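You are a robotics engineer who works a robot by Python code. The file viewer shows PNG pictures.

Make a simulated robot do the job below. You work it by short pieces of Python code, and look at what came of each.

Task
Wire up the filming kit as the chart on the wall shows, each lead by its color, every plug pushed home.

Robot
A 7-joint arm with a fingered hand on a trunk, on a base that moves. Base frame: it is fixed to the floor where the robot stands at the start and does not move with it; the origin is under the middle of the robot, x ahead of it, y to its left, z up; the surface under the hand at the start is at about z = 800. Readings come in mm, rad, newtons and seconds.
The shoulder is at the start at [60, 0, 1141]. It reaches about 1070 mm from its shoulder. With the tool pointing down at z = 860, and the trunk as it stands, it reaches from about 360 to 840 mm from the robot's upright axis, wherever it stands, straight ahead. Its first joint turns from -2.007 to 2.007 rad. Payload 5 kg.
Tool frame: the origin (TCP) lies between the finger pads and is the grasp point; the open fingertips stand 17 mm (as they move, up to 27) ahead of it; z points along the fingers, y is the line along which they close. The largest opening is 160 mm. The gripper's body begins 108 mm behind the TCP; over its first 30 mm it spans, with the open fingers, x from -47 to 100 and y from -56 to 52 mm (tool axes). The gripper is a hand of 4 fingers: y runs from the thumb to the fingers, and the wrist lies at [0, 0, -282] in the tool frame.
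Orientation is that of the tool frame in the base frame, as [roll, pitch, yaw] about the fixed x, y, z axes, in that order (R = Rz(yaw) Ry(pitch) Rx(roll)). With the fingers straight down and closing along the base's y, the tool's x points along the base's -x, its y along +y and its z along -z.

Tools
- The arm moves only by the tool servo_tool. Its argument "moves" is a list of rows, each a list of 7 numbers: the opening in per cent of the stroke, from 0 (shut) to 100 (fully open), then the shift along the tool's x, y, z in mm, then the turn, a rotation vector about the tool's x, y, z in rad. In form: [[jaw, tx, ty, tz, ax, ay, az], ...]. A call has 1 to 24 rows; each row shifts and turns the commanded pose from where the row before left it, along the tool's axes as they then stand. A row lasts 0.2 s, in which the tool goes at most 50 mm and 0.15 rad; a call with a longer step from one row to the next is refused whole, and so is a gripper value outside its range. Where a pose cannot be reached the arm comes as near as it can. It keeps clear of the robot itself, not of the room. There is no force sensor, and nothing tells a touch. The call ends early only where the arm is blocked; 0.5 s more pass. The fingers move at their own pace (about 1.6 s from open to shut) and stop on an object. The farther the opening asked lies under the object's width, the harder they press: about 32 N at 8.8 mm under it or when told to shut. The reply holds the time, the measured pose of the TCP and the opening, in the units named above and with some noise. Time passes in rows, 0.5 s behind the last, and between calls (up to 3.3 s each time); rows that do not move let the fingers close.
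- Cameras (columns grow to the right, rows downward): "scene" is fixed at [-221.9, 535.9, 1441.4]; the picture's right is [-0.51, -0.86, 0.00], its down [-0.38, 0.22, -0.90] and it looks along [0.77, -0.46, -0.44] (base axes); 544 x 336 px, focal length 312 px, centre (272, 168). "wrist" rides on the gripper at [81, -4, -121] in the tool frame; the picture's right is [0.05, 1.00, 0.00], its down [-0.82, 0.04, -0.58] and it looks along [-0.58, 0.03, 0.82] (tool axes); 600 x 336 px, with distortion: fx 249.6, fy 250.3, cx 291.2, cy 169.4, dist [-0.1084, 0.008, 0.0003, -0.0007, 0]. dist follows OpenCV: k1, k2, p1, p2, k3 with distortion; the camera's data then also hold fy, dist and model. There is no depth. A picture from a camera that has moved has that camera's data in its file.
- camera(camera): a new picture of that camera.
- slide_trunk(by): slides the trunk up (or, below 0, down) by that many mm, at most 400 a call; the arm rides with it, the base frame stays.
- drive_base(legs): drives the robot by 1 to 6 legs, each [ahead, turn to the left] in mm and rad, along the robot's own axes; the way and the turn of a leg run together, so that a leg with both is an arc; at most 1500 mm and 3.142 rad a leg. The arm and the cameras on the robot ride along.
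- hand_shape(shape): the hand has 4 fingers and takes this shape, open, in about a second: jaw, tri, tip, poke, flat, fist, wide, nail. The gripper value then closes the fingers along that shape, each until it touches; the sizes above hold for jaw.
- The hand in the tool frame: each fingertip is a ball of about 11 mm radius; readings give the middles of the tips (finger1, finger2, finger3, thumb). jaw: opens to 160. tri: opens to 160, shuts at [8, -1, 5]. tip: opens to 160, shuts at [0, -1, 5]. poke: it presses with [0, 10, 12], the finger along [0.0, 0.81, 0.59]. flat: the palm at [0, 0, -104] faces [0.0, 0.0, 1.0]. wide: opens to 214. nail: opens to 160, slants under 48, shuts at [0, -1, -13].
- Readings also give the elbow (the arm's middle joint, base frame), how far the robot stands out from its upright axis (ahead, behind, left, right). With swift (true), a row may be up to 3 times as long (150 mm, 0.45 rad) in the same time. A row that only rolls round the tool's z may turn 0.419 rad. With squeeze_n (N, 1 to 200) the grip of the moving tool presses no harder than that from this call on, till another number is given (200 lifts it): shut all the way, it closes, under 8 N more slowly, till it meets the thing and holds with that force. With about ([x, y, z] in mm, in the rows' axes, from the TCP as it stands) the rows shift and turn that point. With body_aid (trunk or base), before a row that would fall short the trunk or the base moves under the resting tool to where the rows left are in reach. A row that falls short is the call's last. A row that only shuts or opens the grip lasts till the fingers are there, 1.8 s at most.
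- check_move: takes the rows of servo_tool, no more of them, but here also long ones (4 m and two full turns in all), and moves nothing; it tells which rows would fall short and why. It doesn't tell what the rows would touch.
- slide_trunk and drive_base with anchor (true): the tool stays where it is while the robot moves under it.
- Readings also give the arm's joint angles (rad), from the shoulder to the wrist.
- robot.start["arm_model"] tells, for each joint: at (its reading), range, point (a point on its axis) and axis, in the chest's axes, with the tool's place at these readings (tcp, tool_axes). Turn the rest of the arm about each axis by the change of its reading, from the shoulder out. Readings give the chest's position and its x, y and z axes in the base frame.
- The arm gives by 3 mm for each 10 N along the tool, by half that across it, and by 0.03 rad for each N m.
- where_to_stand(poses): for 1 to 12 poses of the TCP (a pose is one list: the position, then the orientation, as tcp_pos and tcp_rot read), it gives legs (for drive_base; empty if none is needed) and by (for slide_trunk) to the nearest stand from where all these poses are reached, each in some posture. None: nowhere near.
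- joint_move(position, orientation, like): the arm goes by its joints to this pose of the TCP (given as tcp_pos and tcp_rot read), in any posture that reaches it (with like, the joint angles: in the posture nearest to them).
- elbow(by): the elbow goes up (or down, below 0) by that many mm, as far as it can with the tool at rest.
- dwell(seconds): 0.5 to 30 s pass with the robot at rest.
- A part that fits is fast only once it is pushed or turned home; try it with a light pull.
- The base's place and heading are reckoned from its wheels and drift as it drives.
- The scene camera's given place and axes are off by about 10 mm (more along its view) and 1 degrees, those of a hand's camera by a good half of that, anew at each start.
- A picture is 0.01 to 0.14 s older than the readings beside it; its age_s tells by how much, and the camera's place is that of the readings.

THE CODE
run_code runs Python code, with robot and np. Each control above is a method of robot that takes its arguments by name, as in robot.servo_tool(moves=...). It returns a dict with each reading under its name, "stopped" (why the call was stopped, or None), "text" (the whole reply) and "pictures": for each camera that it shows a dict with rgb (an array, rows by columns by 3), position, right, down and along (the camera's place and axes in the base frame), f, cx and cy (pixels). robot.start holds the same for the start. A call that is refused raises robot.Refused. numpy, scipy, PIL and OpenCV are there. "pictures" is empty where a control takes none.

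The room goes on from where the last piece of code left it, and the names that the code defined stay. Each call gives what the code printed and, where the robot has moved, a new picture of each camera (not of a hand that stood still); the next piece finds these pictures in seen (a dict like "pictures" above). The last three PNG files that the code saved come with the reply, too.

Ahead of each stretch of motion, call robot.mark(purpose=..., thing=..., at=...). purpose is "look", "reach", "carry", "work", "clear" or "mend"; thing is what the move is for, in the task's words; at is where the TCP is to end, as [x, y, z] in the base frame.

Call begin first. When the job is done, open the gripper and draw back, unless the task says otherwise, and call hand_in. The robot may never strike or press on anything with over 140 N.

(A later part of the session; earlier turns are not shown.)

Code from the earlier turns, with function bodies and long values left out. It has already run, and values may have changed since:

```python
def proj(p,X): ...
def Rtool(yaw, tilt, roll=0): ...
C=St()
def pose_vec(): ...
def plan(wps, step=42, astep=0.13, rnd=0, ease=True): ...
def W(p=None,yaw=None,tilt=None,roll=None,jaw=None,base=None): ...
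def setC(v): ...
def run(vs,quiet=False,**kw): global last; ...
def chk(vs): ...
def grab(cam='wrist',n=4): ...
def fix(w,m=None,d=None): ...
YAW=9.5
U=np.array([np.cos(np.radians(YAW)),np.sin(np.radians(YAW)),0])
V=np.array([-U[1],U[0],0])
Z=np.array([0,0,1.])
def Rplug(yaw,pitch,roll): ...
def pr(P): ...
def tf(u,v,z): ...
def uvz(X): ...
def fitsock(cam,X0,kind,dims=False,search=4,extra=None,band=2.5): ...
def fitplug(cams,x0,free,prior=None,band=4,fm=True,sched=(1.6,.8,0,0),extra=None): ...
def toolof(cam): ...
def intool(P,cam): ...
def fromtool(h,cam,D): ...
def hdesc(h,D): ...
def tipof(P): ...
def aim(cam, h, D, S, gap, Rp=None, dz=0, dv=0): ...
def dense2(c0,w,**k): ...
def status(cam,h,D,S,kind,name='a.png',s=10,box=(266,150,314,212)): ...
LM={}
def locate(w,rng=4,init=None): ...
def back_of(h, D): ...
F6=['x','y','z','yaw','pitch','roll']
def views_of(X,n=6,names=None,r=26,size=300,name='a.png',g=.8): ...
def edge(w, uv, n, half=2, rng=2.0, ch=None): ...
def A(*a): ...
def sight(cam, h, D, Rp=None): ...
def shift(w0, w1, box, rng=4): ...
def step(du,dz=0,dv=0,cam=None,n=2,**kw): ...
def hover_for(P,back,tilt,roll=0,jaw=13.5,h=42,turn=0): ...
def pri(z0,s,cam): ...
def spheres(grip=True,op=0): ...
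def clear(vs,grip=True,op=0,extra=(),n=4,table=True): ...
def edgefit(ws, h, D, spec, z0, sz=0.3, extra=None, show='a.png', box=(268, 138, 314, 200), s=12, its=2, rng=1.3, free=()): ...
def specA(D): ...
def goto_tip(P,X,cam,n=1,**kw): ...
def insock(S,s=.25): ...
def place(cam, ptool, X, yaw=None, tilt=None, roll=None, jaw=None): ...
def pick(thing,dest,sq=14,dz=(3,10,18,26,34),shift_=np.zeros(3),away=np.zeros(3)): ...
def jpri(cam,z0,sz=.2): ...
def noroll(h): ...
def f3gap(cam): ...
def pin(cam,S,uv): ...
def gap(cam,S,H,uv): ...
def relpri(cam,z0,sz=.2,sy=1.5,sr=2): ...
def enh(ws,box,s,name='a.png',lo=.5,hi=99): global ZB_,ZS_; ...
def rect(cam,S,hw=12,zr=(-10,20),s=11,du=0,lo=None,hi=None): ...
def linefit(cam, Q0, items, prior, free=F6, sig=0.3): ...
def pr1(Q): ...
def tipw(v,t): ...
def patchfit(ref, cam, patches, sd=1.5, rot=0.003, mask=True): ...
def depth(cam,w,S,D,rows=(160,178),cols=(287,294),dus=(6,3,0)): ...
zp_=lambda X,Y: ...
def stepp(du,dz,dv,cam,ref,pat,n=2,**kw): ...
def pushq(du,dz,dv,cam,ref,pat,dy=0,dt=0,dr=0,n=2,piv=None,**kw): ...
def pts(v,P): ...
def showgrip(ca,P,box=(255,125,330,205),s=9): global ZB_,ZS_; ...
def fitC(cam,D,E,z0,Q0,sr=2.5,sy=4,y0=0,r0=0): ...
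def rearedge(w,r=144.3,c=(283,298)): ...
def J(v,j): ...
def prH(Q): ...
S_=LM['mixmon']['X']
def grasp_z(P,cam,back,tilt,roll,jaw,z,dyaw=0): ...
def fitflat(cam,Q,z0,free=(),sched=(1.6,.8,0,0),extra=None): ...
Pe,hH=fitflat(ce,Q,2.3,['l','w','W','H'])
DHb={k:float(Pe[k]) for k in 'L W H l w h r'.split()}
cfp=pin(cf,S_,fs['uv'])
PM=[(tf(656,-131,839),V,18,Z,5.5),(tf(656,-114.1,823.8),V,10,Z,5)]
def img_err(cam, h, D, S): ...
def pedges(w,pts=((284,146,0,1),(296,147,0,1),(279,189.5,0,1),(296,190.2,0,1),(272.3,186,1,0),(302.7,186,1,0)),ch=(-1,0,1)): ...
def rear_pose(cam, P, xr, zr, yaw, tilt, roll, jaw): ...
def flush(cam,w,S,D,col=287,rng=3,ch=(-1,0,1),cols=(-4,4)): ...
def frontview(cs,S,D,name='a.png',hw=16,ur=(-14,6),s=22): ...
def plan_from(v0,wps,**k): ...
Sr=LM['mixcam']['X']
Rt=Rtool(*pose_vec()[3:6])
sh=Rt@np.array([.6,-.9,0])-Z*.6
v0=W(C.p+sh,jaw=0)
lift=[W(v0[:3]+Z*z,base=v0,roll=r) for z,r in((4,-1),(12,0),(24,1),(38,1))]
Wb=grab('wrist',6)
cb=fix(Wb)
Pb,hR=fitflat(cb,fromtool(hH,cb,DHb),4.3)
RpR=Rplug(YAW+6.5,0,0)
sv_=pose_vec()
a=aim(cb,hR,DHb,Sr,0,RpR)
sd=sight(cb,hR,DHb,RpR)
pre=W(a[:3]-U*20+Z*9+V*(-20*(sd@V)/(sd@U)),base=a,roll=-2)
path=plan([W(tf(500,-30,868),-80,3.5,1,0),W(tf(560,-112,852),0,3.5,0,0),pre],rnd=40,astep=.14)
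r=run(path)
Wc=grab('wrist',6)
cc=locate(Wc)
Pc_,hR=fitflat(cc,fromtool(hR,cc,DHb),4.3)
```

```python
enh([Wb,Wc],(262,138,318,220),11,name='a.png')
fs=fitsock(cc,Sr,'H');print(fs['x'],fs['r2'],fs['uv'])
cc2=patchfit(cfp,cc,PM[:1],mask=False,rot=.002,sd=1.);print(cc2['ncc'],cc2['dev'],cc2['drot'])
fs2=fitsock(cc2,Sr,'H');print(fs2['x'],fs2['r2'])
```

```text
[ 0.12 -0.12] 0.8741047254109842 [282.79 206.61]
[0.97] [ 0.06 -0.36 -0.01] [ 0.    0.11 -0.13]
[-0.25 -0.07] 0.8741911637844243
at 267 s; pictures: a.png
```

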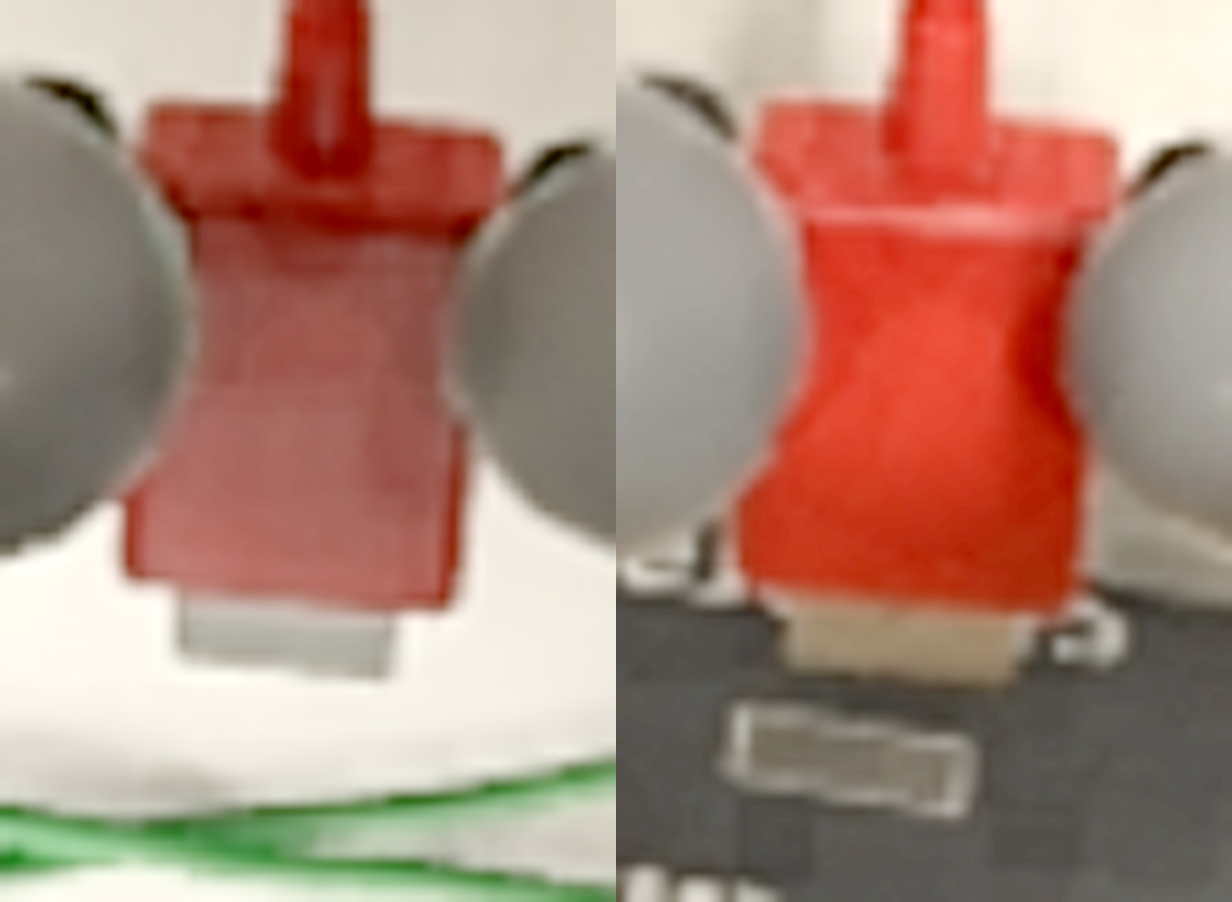

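```python
hR=intool(Pb,cb);hdesc(hR,DHb)
RpR=Rplug(YAW+6.5,0,.6)
a=aim(cc,hR,DHb,Sr,0,RpR);print(a,uvz(a[:3]))
g=W(a[:3]-U*4.5+Z*2.6-V*.4,base=a);clear([pose_vec(),g])
r=run([W((C.p+g[:3])/2+U*2,base=g),g],squeeze_n=200);print(r['fingertips'])
Wd=grab('wrist',6);cd=dense2(cc,Wd);print(cd['q'],cd['dev'])
cd2=patchfit(cfp,cd,PM[:1],mask=False,rot=.001,sd=.7);print(cd2['ncc'],cd2['dev'])
print(shift(Wc,Wd,(272,143,306,150)),shift(Wc,Wd,(276,176,300,190)))
for c in(cd,cd2): img_err(c,hR,DHb,Sr)
status(cd,hR,DHb,Sr,'H',box=(262,138,318,220),s=10);print(f3gap(cd))
```

```text
front [-27.21  -1.3    6.03] tip [-35.7   -1.23   6.48] rel yaw 0.5 pitch -3.1 roll 3.4
[632.63 -12.98 827.94  15.45   3.08  -2.58   0.  ] [ 621.81 -117.21  827.94]
clearance: [(5.9, 'f3k1', 'box0', 'row', 1.0), (7.2, 'f3', 'box0', 'row', 1.0), (8.1, 'f1', 'box9', 'row', 1.0), (9.8, 'th', 'box14', 'row', 1.0)]
t 267.7 tcp [627.8, -12.9, 831.1] err [-0.46  1.21  0.56] roterr(mrad) [-1.  7.  0.] w 8.4 stop None
[[30.1, 103.1, 1.0], [-0.4, 15.8, -10.5], [-29.9, 95.3, 3.6], [0.1, -21.1, -12.2]]
0.8536654114723206 [0.31 1.21 0.75]
[0.95] [-0.05 -0.41  0.04]
(array([-0.37, -0.27]), np.float32(0.971)) (array([-0.08, -0.15]), np.float32(0.998))
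gap 4.2  sight error v 1.28 z -1.20 slope [ 0.09 -1.04]
gap 4.3  sight error v 0.87 z -1.21 slope [ 0.09 -1.04]
tip - socket (u,v,z) [-4.22  0.9   3.19] yaw 6.6 pitch -0.2 roll 0.9
(array([635.5, -17.9, 825.3]), np.float64(9.4))
at 268 s; pictures: scene, wrist, a.png
```

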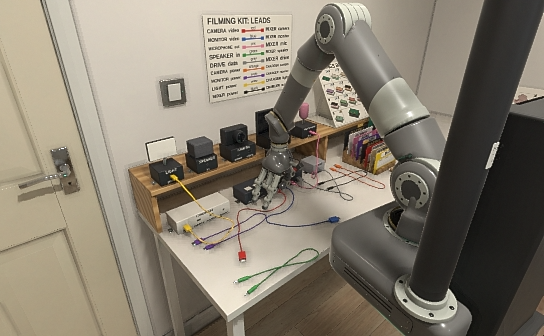

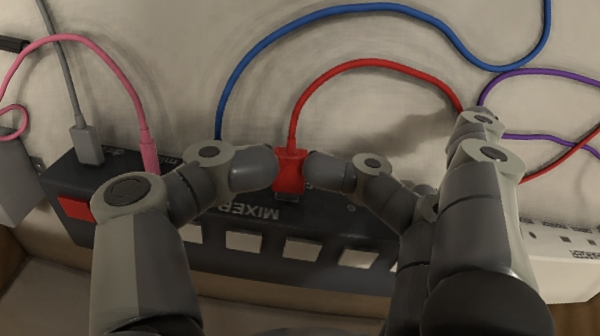

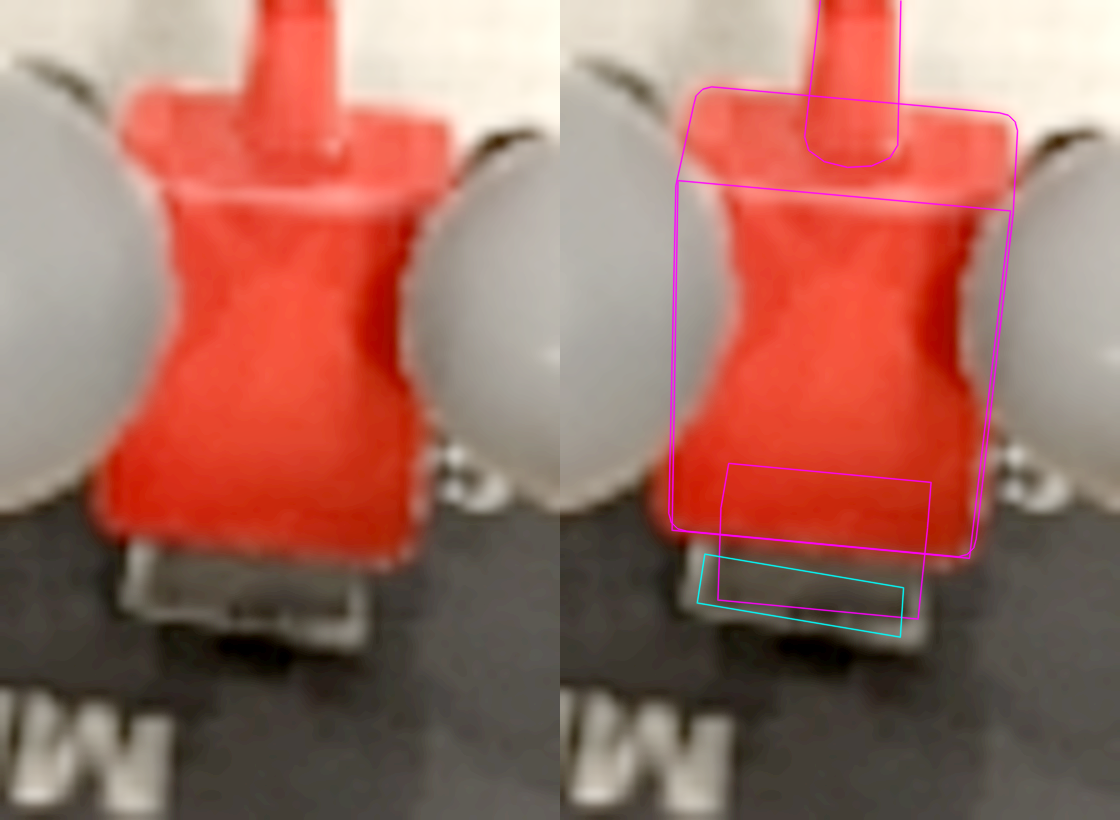

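```python
TIP=hR[0]+hR[1][:,0]*DHb['l']
robot.mark(purpose='work',thing='push red HDMI plug into MIXER camera',at=list(np.round(Sr-U*25+Z*3)))
We,ce=pushq(5.0,-3.1,-.6,cd,cfp,PM[:1])
print(shift(Wd,We,(272,143,306,150)),shift(Wd,We,(276,176,300,190)))
img_err(ce,hR,DHb,Sr);status(ce,hR,DHb,Sr,'H',box=(262,138,318,220),s=10);
```

```text
q 0.48 dev [-1.55 -0.92 -0.32] drot [ 0.57 -0.06  0.68] w 8.2 [[30.1, 103.1, 1.0], [-0.4, 15.8, -10.5], [-29.9, 95.3, 3.6], [-0.4, -19.4, -11.8]]
patch [0.95] [ 0.01 -0.34 -0.02]
pivot moved [ 3.45 -1.84 -3.43] f3 (array([638.9, -19.7, 821.9]), np.float64(6.0)) off [-3.    0.71  0.75] rep [-3.3  2.  -0.3]
(array([ 0.04, -0.11]), np.float32(0.99)) (array([ 0.63, -1.36]), np.float32(0.998))
gap 0.8  sight error v -0.87 z -1.04 slope [ 0.09 -1.04]
tip - socket (u,v,z) [-0.76 -0.94 -0.24] yaw 6.6 pitch -0.2 roll 0.9
at 268 s; pictures: scene, wrist, a.png
```

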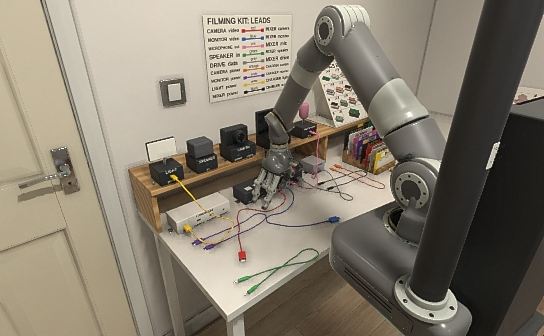

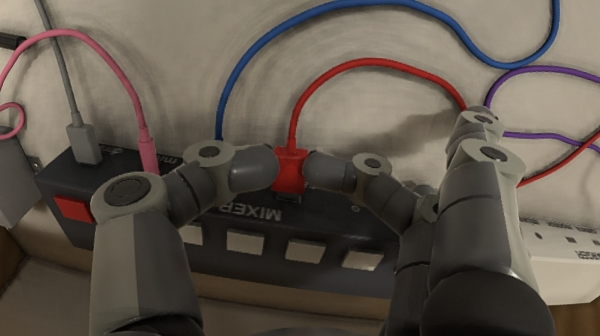

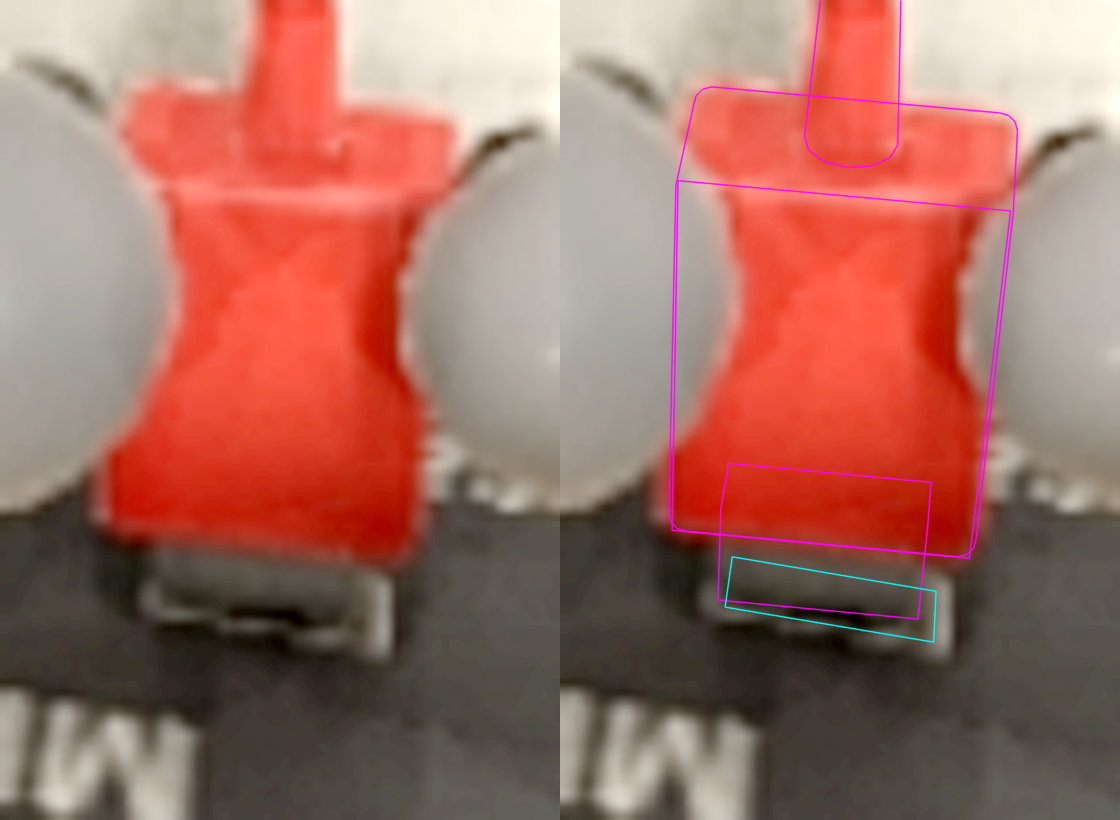

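```python
Wf,cf=pushq(0.2,.3,1.3,ce,cfp,PM[:1])
print(shift(Wd,Wf,(272,143,306,150)),shift(Wd,Wf,(276,176,300,190)))
img_err(cf,hR,DHb,Sr);status(cf,hR,DHb,Sr,'H',box=(262,138,318,220),s=10);
```

```text
q 0.44 dev [ 1.15 -0.53 -0.09] drot [-0.36  0.52  0.05] w 8.1 [[30.1, 103.1, 1.0], [-0.4, 15.8, -10.5], [-29.9, 95.3, 3.6], [-0.4, -19.4, -11.8]]
patch [0.95] [-0.04 -0.1   0.05]
pivot moved [1.3  0.67 0.23] f3 (array([640.2, -19. , 822.1]), np.float64(4.7)) off [-1.9   0.08  0.71] rep [0.4 1.1 0.1]
(array([-0.08, -0.23]), np.float32(0.991)) (array([ 0.65, -1.4 ]), np.float32(0.998))
gap -0.5  sight error v -0.32 z 0.55 slope [ 0.09 -1.04]
tip - socket (u,v,z) [ 0.54 -0.27 -0.01] yaw 6.6 pitch -0.3 roll 0.9
at 269 s; pictures: scene, wrist, a.png
```

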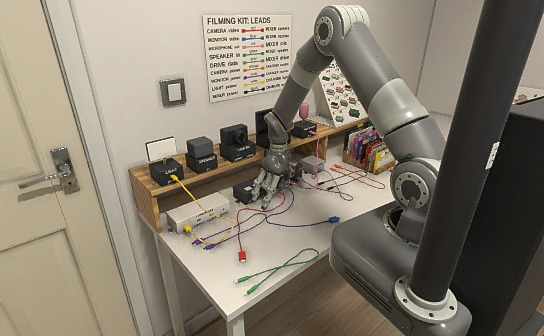

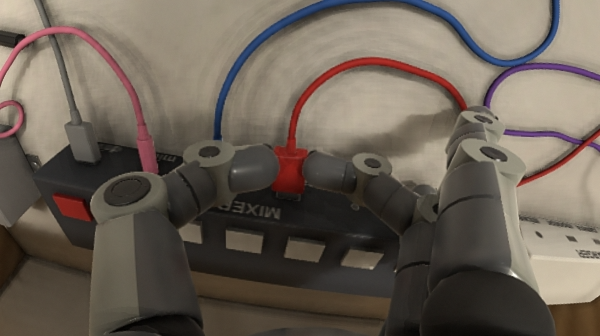

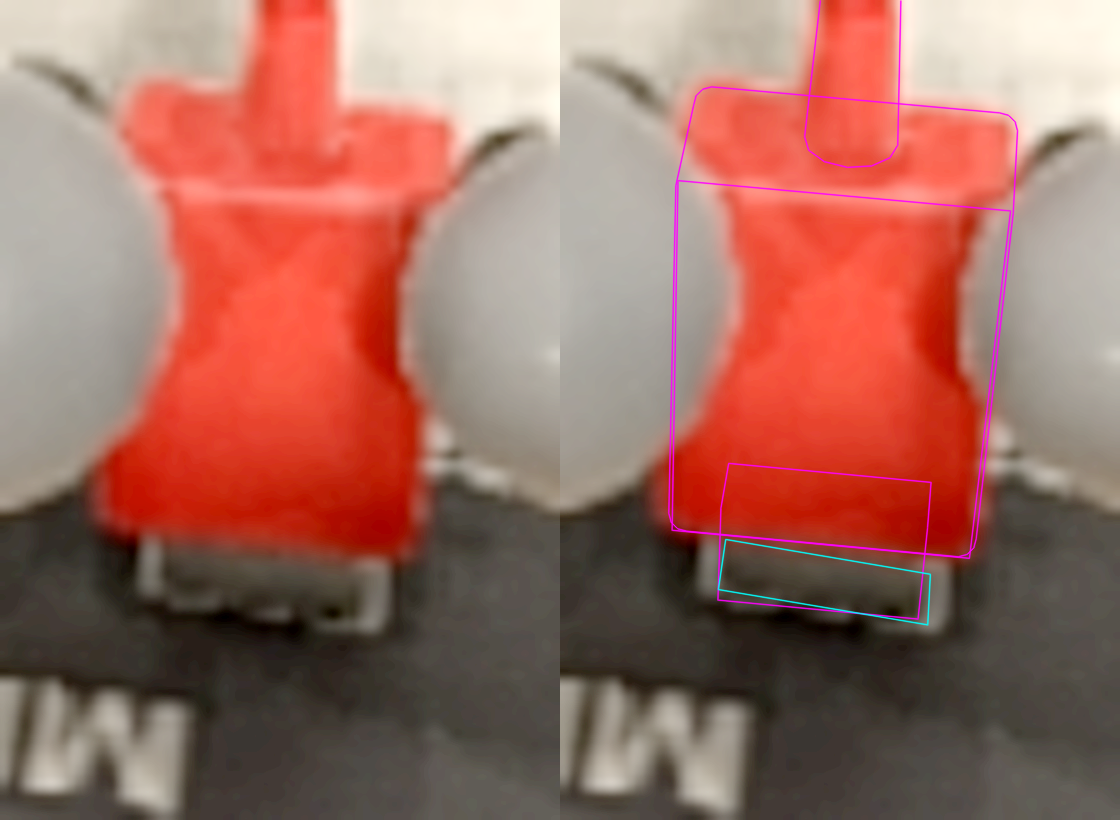

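```python
Wg,cg=pushq(7.3,-.3,.7,cf,cfp,PM[:1],dy=-.4,n=3)
print(shift(Wd,Wg,(272,143,306,150)),shift(Wd,Wg,(276,176,300,188)))
img_err(cg,hR,DHb,Sr);status(cg,hR,DHb,Sr,'H',box=(262,138,318,220),s=10);flush(cg,Wg,Sr,DHb,ch=(1,0,-1),rng=3)
```

```text
q 0.51 dev [-3.98 -0.23  0.2 ] drot [ 1.6  -2.95 -2.93] w 7.8 [[30.1, 103.1, 1.0], [0.3, 15.9, -11.2], [-29.9, 95.3, 3.6], [-0.4, -19.4, -11.8]]
patch [0.91] [-0.14 -0.12  0.09]
pivot moved [3.2  0.27 0.1 ] f3 (array([644.4, -18.6, 822.3]), np.float64(0.5)) off [-6.02 -0.25  0.99] rep [-5.2  0.6  1.6]
(array([ 0.3 , -0.22]), np.float32(0.985)) (array([ 1.71, -2.73]), np.float32(0.997))
gap -3.7  sight error v -0.31 z 3.95 slope [ 0.08 -1.03]
tip - socket (u,v,z) [ 3.74 -0.    0.09] yaw 6.1 pitch -0.1 roll 1.0
body to face [4.03, 4.05]
at 270 s; pictures: scene, wrist, a.png
```

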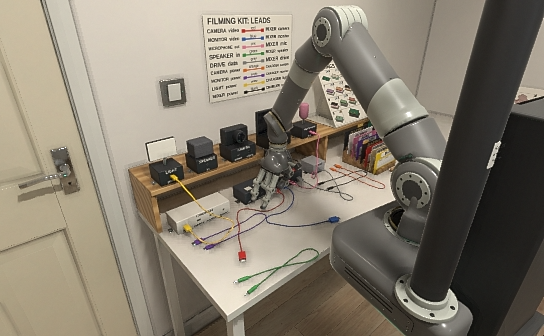

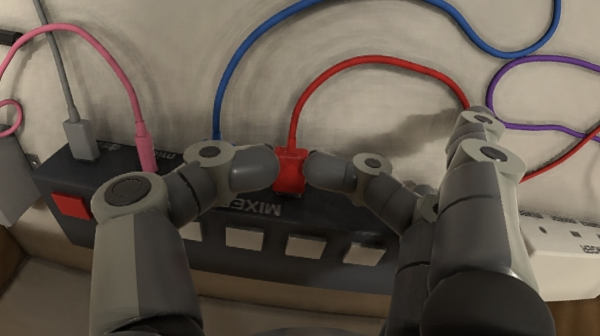

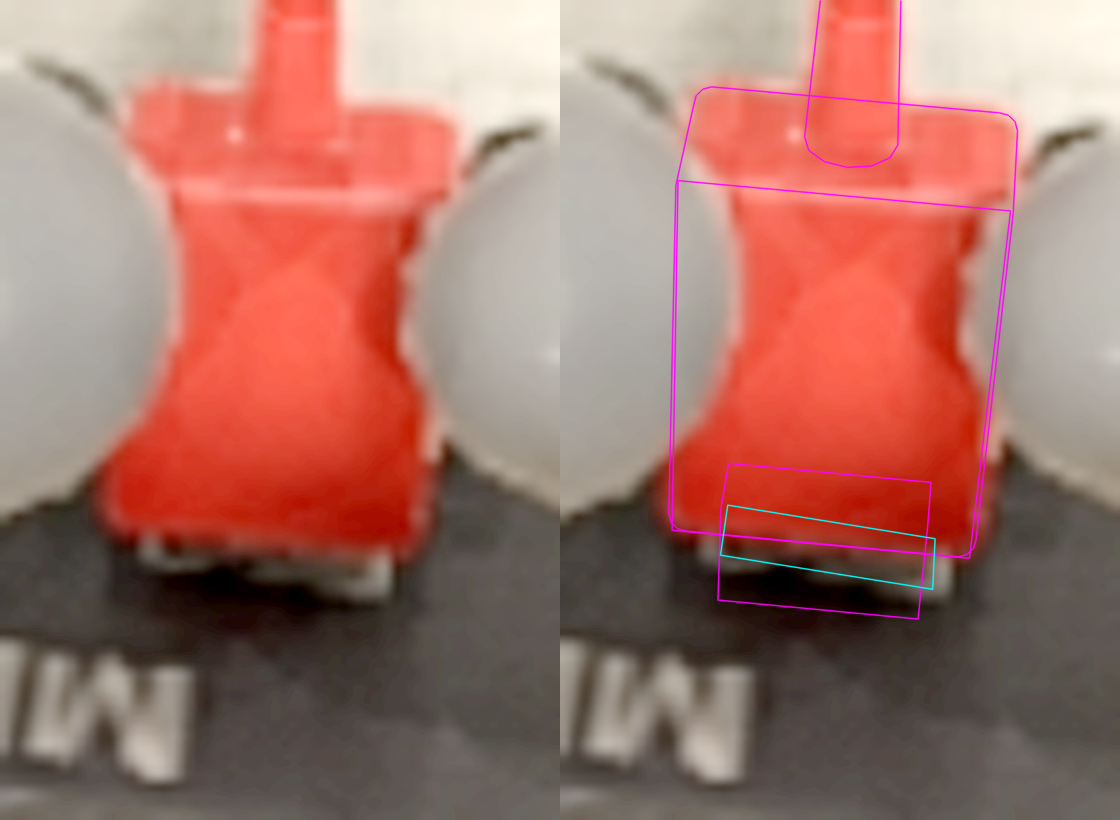

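```python
print(uvz(C.p),pose_vec()[3:])
robot.mark(purpose='work',thing='push red HDMI plug home from behind',at=list(np.round(tf(620,-113,825.5))))
p=C.p-U*5+Z*.6
r=run([W(p),W(p,jaw=13),W(p,jaw=13)],quiet=True);print(r['gripper_width'],r['fingertips'])
vb_=W(tf(613.6,-115.2,824.8),YAW+5,8.5,.5,13)
vs=[W((C.p+vb_[:3])/2+Z*1,(C.yaw+vb_[3])/2,6,-1),vb_];clear([pose_vec()]+vs,grip=False,op=7)
r=run(vs)
Wh=grab('wrist',6);ch=dense2(cg,Wh);print(ch['q'],ch['dev']);ch=patchfit(cfp,ch,PM[:1],mask=False,rot=.001,sd=.9);print(ch['ncc'],ch['dev'],uvz(toolof(ch)[0]))
Q=fromtool(hR,cg,DHb)
Ph=fitplug([ch],Q,F6,prior=lambda q:insock(Sr)(dict(q,pos=pr(q)[0],R=pr(q)[1])));print(uvz(tipof(Ph)-Sr),Ph['yaw']-YAW,Ph['pitch'],Ph['roll'],Ph['rms'])
showgrip(ch,Ph,box=(255,135,330,225),s=8)
```

```text
[ 629.8  -115.96  827.44] [15.05  3.08 -2.58  0.  ]
21.6 [[29.9, 123.4, -13.4], [0.2, 20.8, -12.3], [-30.3, 124.2, -14.8], [-0.2, -22.9, -14.2]]
clearance: [(1.9, 'th', 'box14', 'row', 2.0), (2.5, 'thk1', 'box14', 'row', 2.0), (3.0, 'f3', 'box0', 'row', 0.0), (5.9, 'f3k1', 'box0', 'row', 0.0)]
t 272.3 tcp [625.3, -11.4, 824.7] err [ 1.1   0.95 -0.1 ] roterr(mrad) [ 2. -1.  5.] w 21.7 stop None
1.154452919960022 [ 5.04 -0.74 -0.03]
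[0.94] [0.58 0.18 0.66] [ 613.14 -116.01  825.87]
[ 2.29 -0.1  -0.47] 5.833685104324086 -3.472588283630426 1.6501539559403304 0.5730716098597339
front [-35.93  -2.47   7.46] tip [-44.24  -2.4    9.23] rel yaw 0.5 pitch -12.1 roll 1.2
rear [-8.06 -2.73  1.5 ]
at 272 s; pictures: scene, wrist, a.png
```

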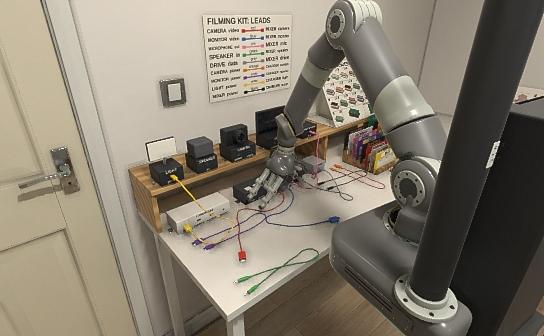

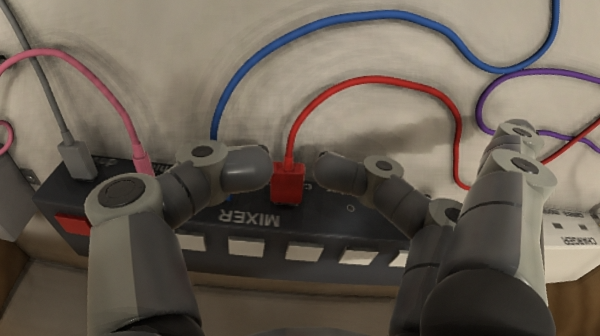

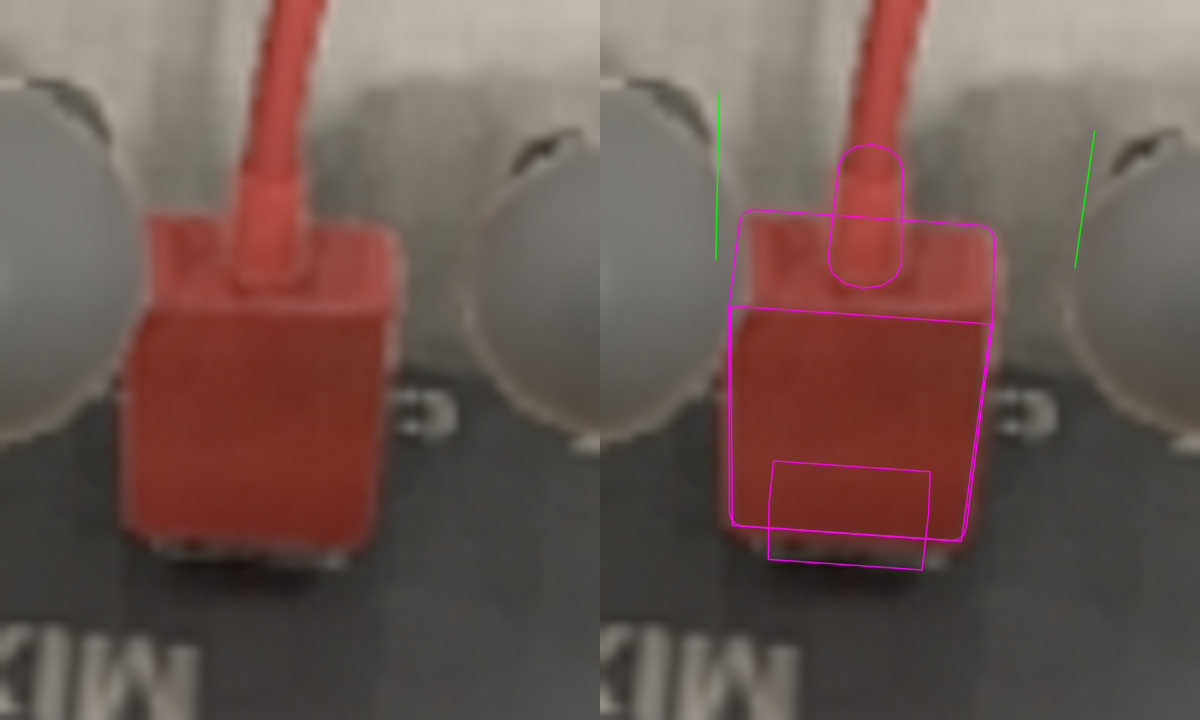

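```python
R_=[1,-.5,-.5]
def hd_fit(cam,w,Q,S,chn,off=(0,0,0)):
    D=Q;Hh=D['H']/2-.35;Ww=D['W']/2
    def pt(p): return proj(cam,Q['pos']+Q['R']@np.array(p,float))
    it=[]
    for y in(-6.5,6.5):
        p=(-.35,y,Hh);it.append((p,(0,1,0),edge(w,pt(p)+[0,off[0]],(0,1),1.5,2.2,chn)))
        p=(-D['L']+.35,y*1.05,-Hh);it.append((p,(0,1,0),edge(w,pt(p)+[0,off[1]],(0,1),1.2,2.2,chn)))
    for x in(-4,-14):
        for s in(-1,1):
            p=(x,s*Ww,Hh-.5);it.append((p,(1,0,0),edge(w,pt(p),(1,0),1.5,2.,chn)))
    P=linefit(cam,Q,it,insock(S));print([np.round(i[2],1) for i in it]);print('tip-S',uvz(tipof(P)-S),'yaw %.1f pitch %.1f roll %.1f'%(P['yaw']-YAW,P['pitch'],P['roll']),P['res'],P['sd']);return P
Ph2=hd_fit(ch,Wh,Ph,Sr,R_,(1,1,0))
showgrip(ch,Ph2,box=(255,135,330,225),s=8);print(uvz(Ph2['pos']-Ph2['R'][:,0]*28.5))
```

```text
[array([275.8, 201.7]), array([277.1, 161.3]), array([294.9, 203.1]), array([298.9, 162.6]), array([270.1, 196.3]), array([301.3, 198.4]), array([269.8, 187. ]), array([302.1, 189.1])]
tip-S [3.07 0.3  0.16] yaw 6.9 pitch -1.7 roll 1.6 [-0.1  0.6 -1.   0.3 -1.7  1.6 -1.4  1.3 -0.3  1.   0.8] {'x': 0.55, 'y': 0.22, 'z': 0.3, 'yaw': 0.67, 'pitch': 1.18, 'roll': 1.0}
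front [-36.78  -2.3    7.21] tip [-45.14  -2.06   8.73] rel yaw 1.7 pitch -10.3 roll 1.3
rear [-8.76 -3.11  2.09]
[ 622.36 -118.28  825.09]
at 272 s; pictures: a.png
```

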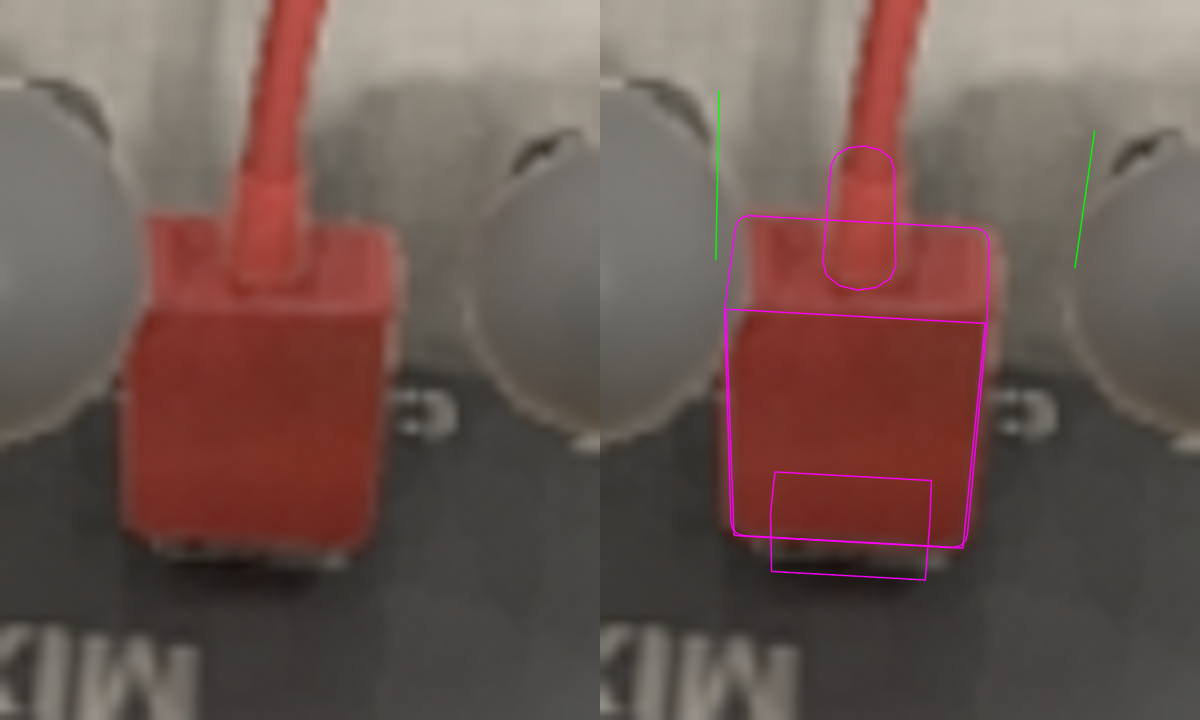

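```python
r=run([W(jaw=0),W(jaw=0)],quiet=True,squeeze_n=14);print(r['gripper_width'],r['fingertips'])
Wi=grab('wrist',6);ci=dense2(ch,Wi)
PV=np.array([-7.,-2.5,0])
Wj,cj=pushq(11.5,0,1.6,ci,cfp,PM[:1],dy=-.8,n=3,piv=PV)
flush(cj,Wj,Sr,DHb,ch=(1,-.5,-.5),rng=3)
enh([Wi,Wj],(255,135,330,225),8,name='a.png')
```

```text
0.2 [[29.9, 118.3, -9.6], [-0.2, 7.4, -11.9], [-30.1, 119.8, -10.9], [-0.4, -11.9, -14.4]]
q 0.59 dev [-6.91 -1.71 -0.2 ] drot [-3.5   2.   -3.92] w 0.2 [[29.3, 106.0, 0.5], [0.3, 7.1, -11.7], [-29.6, 98.4, 2.4], [-0.7, -12.1, -15.1]]
patch [0.91] [-0.08 -0.05 -0.  ]
pivot moved [ 4.49 -0.18 -0.21] f3 (array([640.2, -15.6, 828.5]), np.float64(4.7)) off [-7.21 -2.43  1.09] rep [-6.9 -1.2  0.8]
body to face [0.86, 1.18]
at 275 s; pictures: scene, wrist, a.png
```

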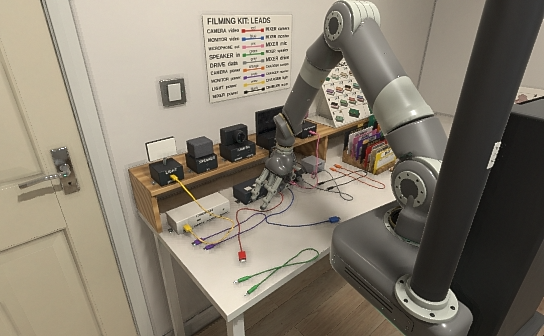

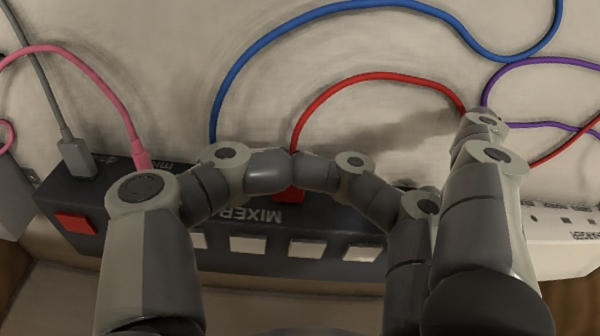

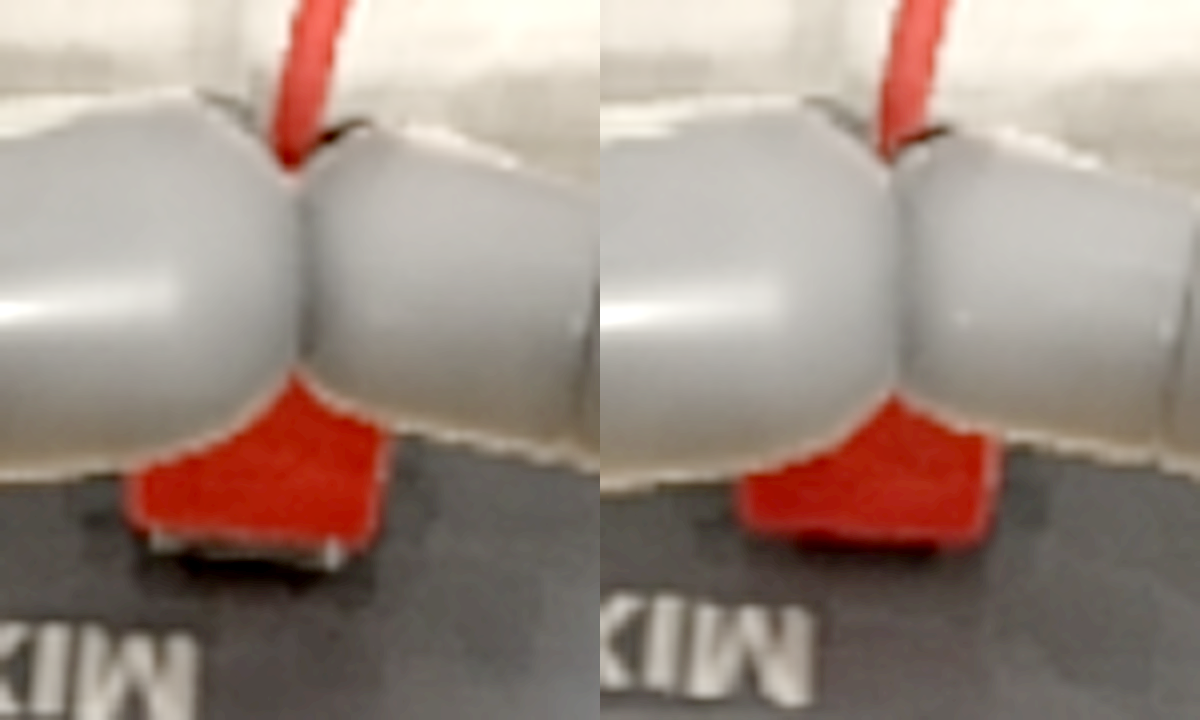

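```python
Wk,ck=pushq(3.6,.2,.5,cj,cfp,PM[:1],dy=-.5,n=2,piv=PV)
flush(ck,Wk,Sr,DHb,ch=(1,-.5,-.5),rng=3);print(uvz(toolof(ck)[0]))
frontview([cj,ck],Sr,DHb)
```

```text
q 0.42 dev [-3.44 -0.21 -0.32] drot [ 1.75  7.45 -1.09] w 0.2 [[29.4, 104.7, 0.1], [0.3, 7.1, -11.7], [-29.3, 94.4, 3.8], [-0.3, -11.1, -15.0]]
patch [0.9] [-0.01 -0.11  0.04]
pivot moved [ 0.13  0.23 -0.14] f3 (array([641.5, -19.5, 827. ]), np.float64(3.4)) off [-10.68  -2.69   0.81] rep [-10.3  -1.5   0.4]
body to face [0.54, 1.02]
[ 618.06 -115.63  825.81]
at 276 s; pictures: scene, wrist, a.png
```

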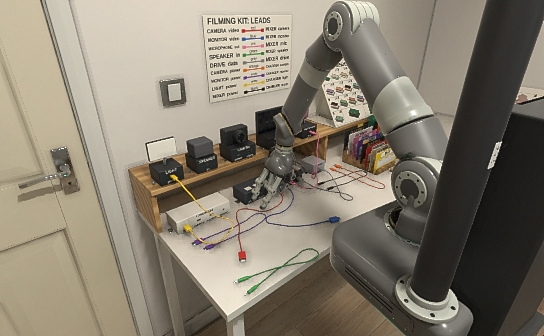

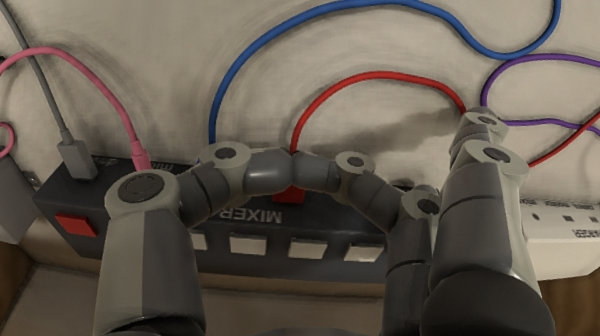

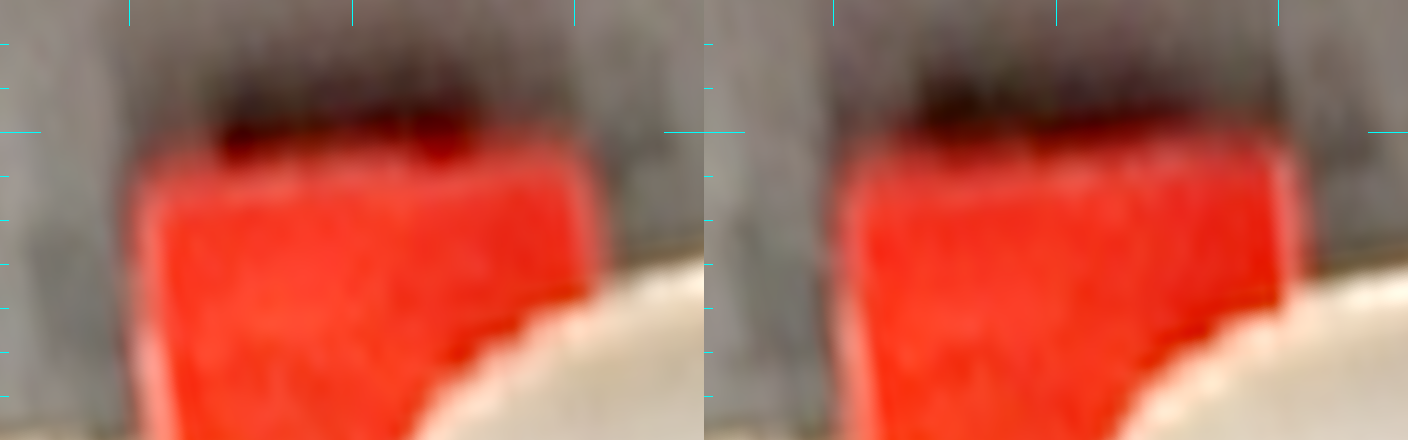

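```python
Wl,cl=pushq(-.8,0,2.2,ck,cfp,PM[:1],dy=-.7,n=2,piv=PV)
flush(cl,Wl,Sr,DHb,ch=(1,-.5,-.5),rng=3,cols=(-7,-4,4,7));print(uvz(toolof(cl)[0]))
frontview([ck,cl],Sr,DHb)
```

```text
q 0.53 dev [ 0.99 -0.35 -0.21] drot [-1.1  -4.92 -4.29] w 0.2 [[29.4, 104.7, 0.1], [0.3, 7.1, -11.7], [-29.3, 94.4, 3.8], [-0.2, -12.6, -15.2]]
patch [0.9] [-0.04 -0.15  0.13]
pivot moved [ 0.11  1.81 -0.05] f3 (array([643.2, -18. , 826.9]), np.float64(1.7)) off [-9.76 -3.05  0.72] rep [-9.3 -2.5  0.4]
body to face [0.49, 0.28, 0.28, 0.12]
[ 618.21 -113.7   825.72]
at 277 s; pictures: scene, wrist, a.png
```

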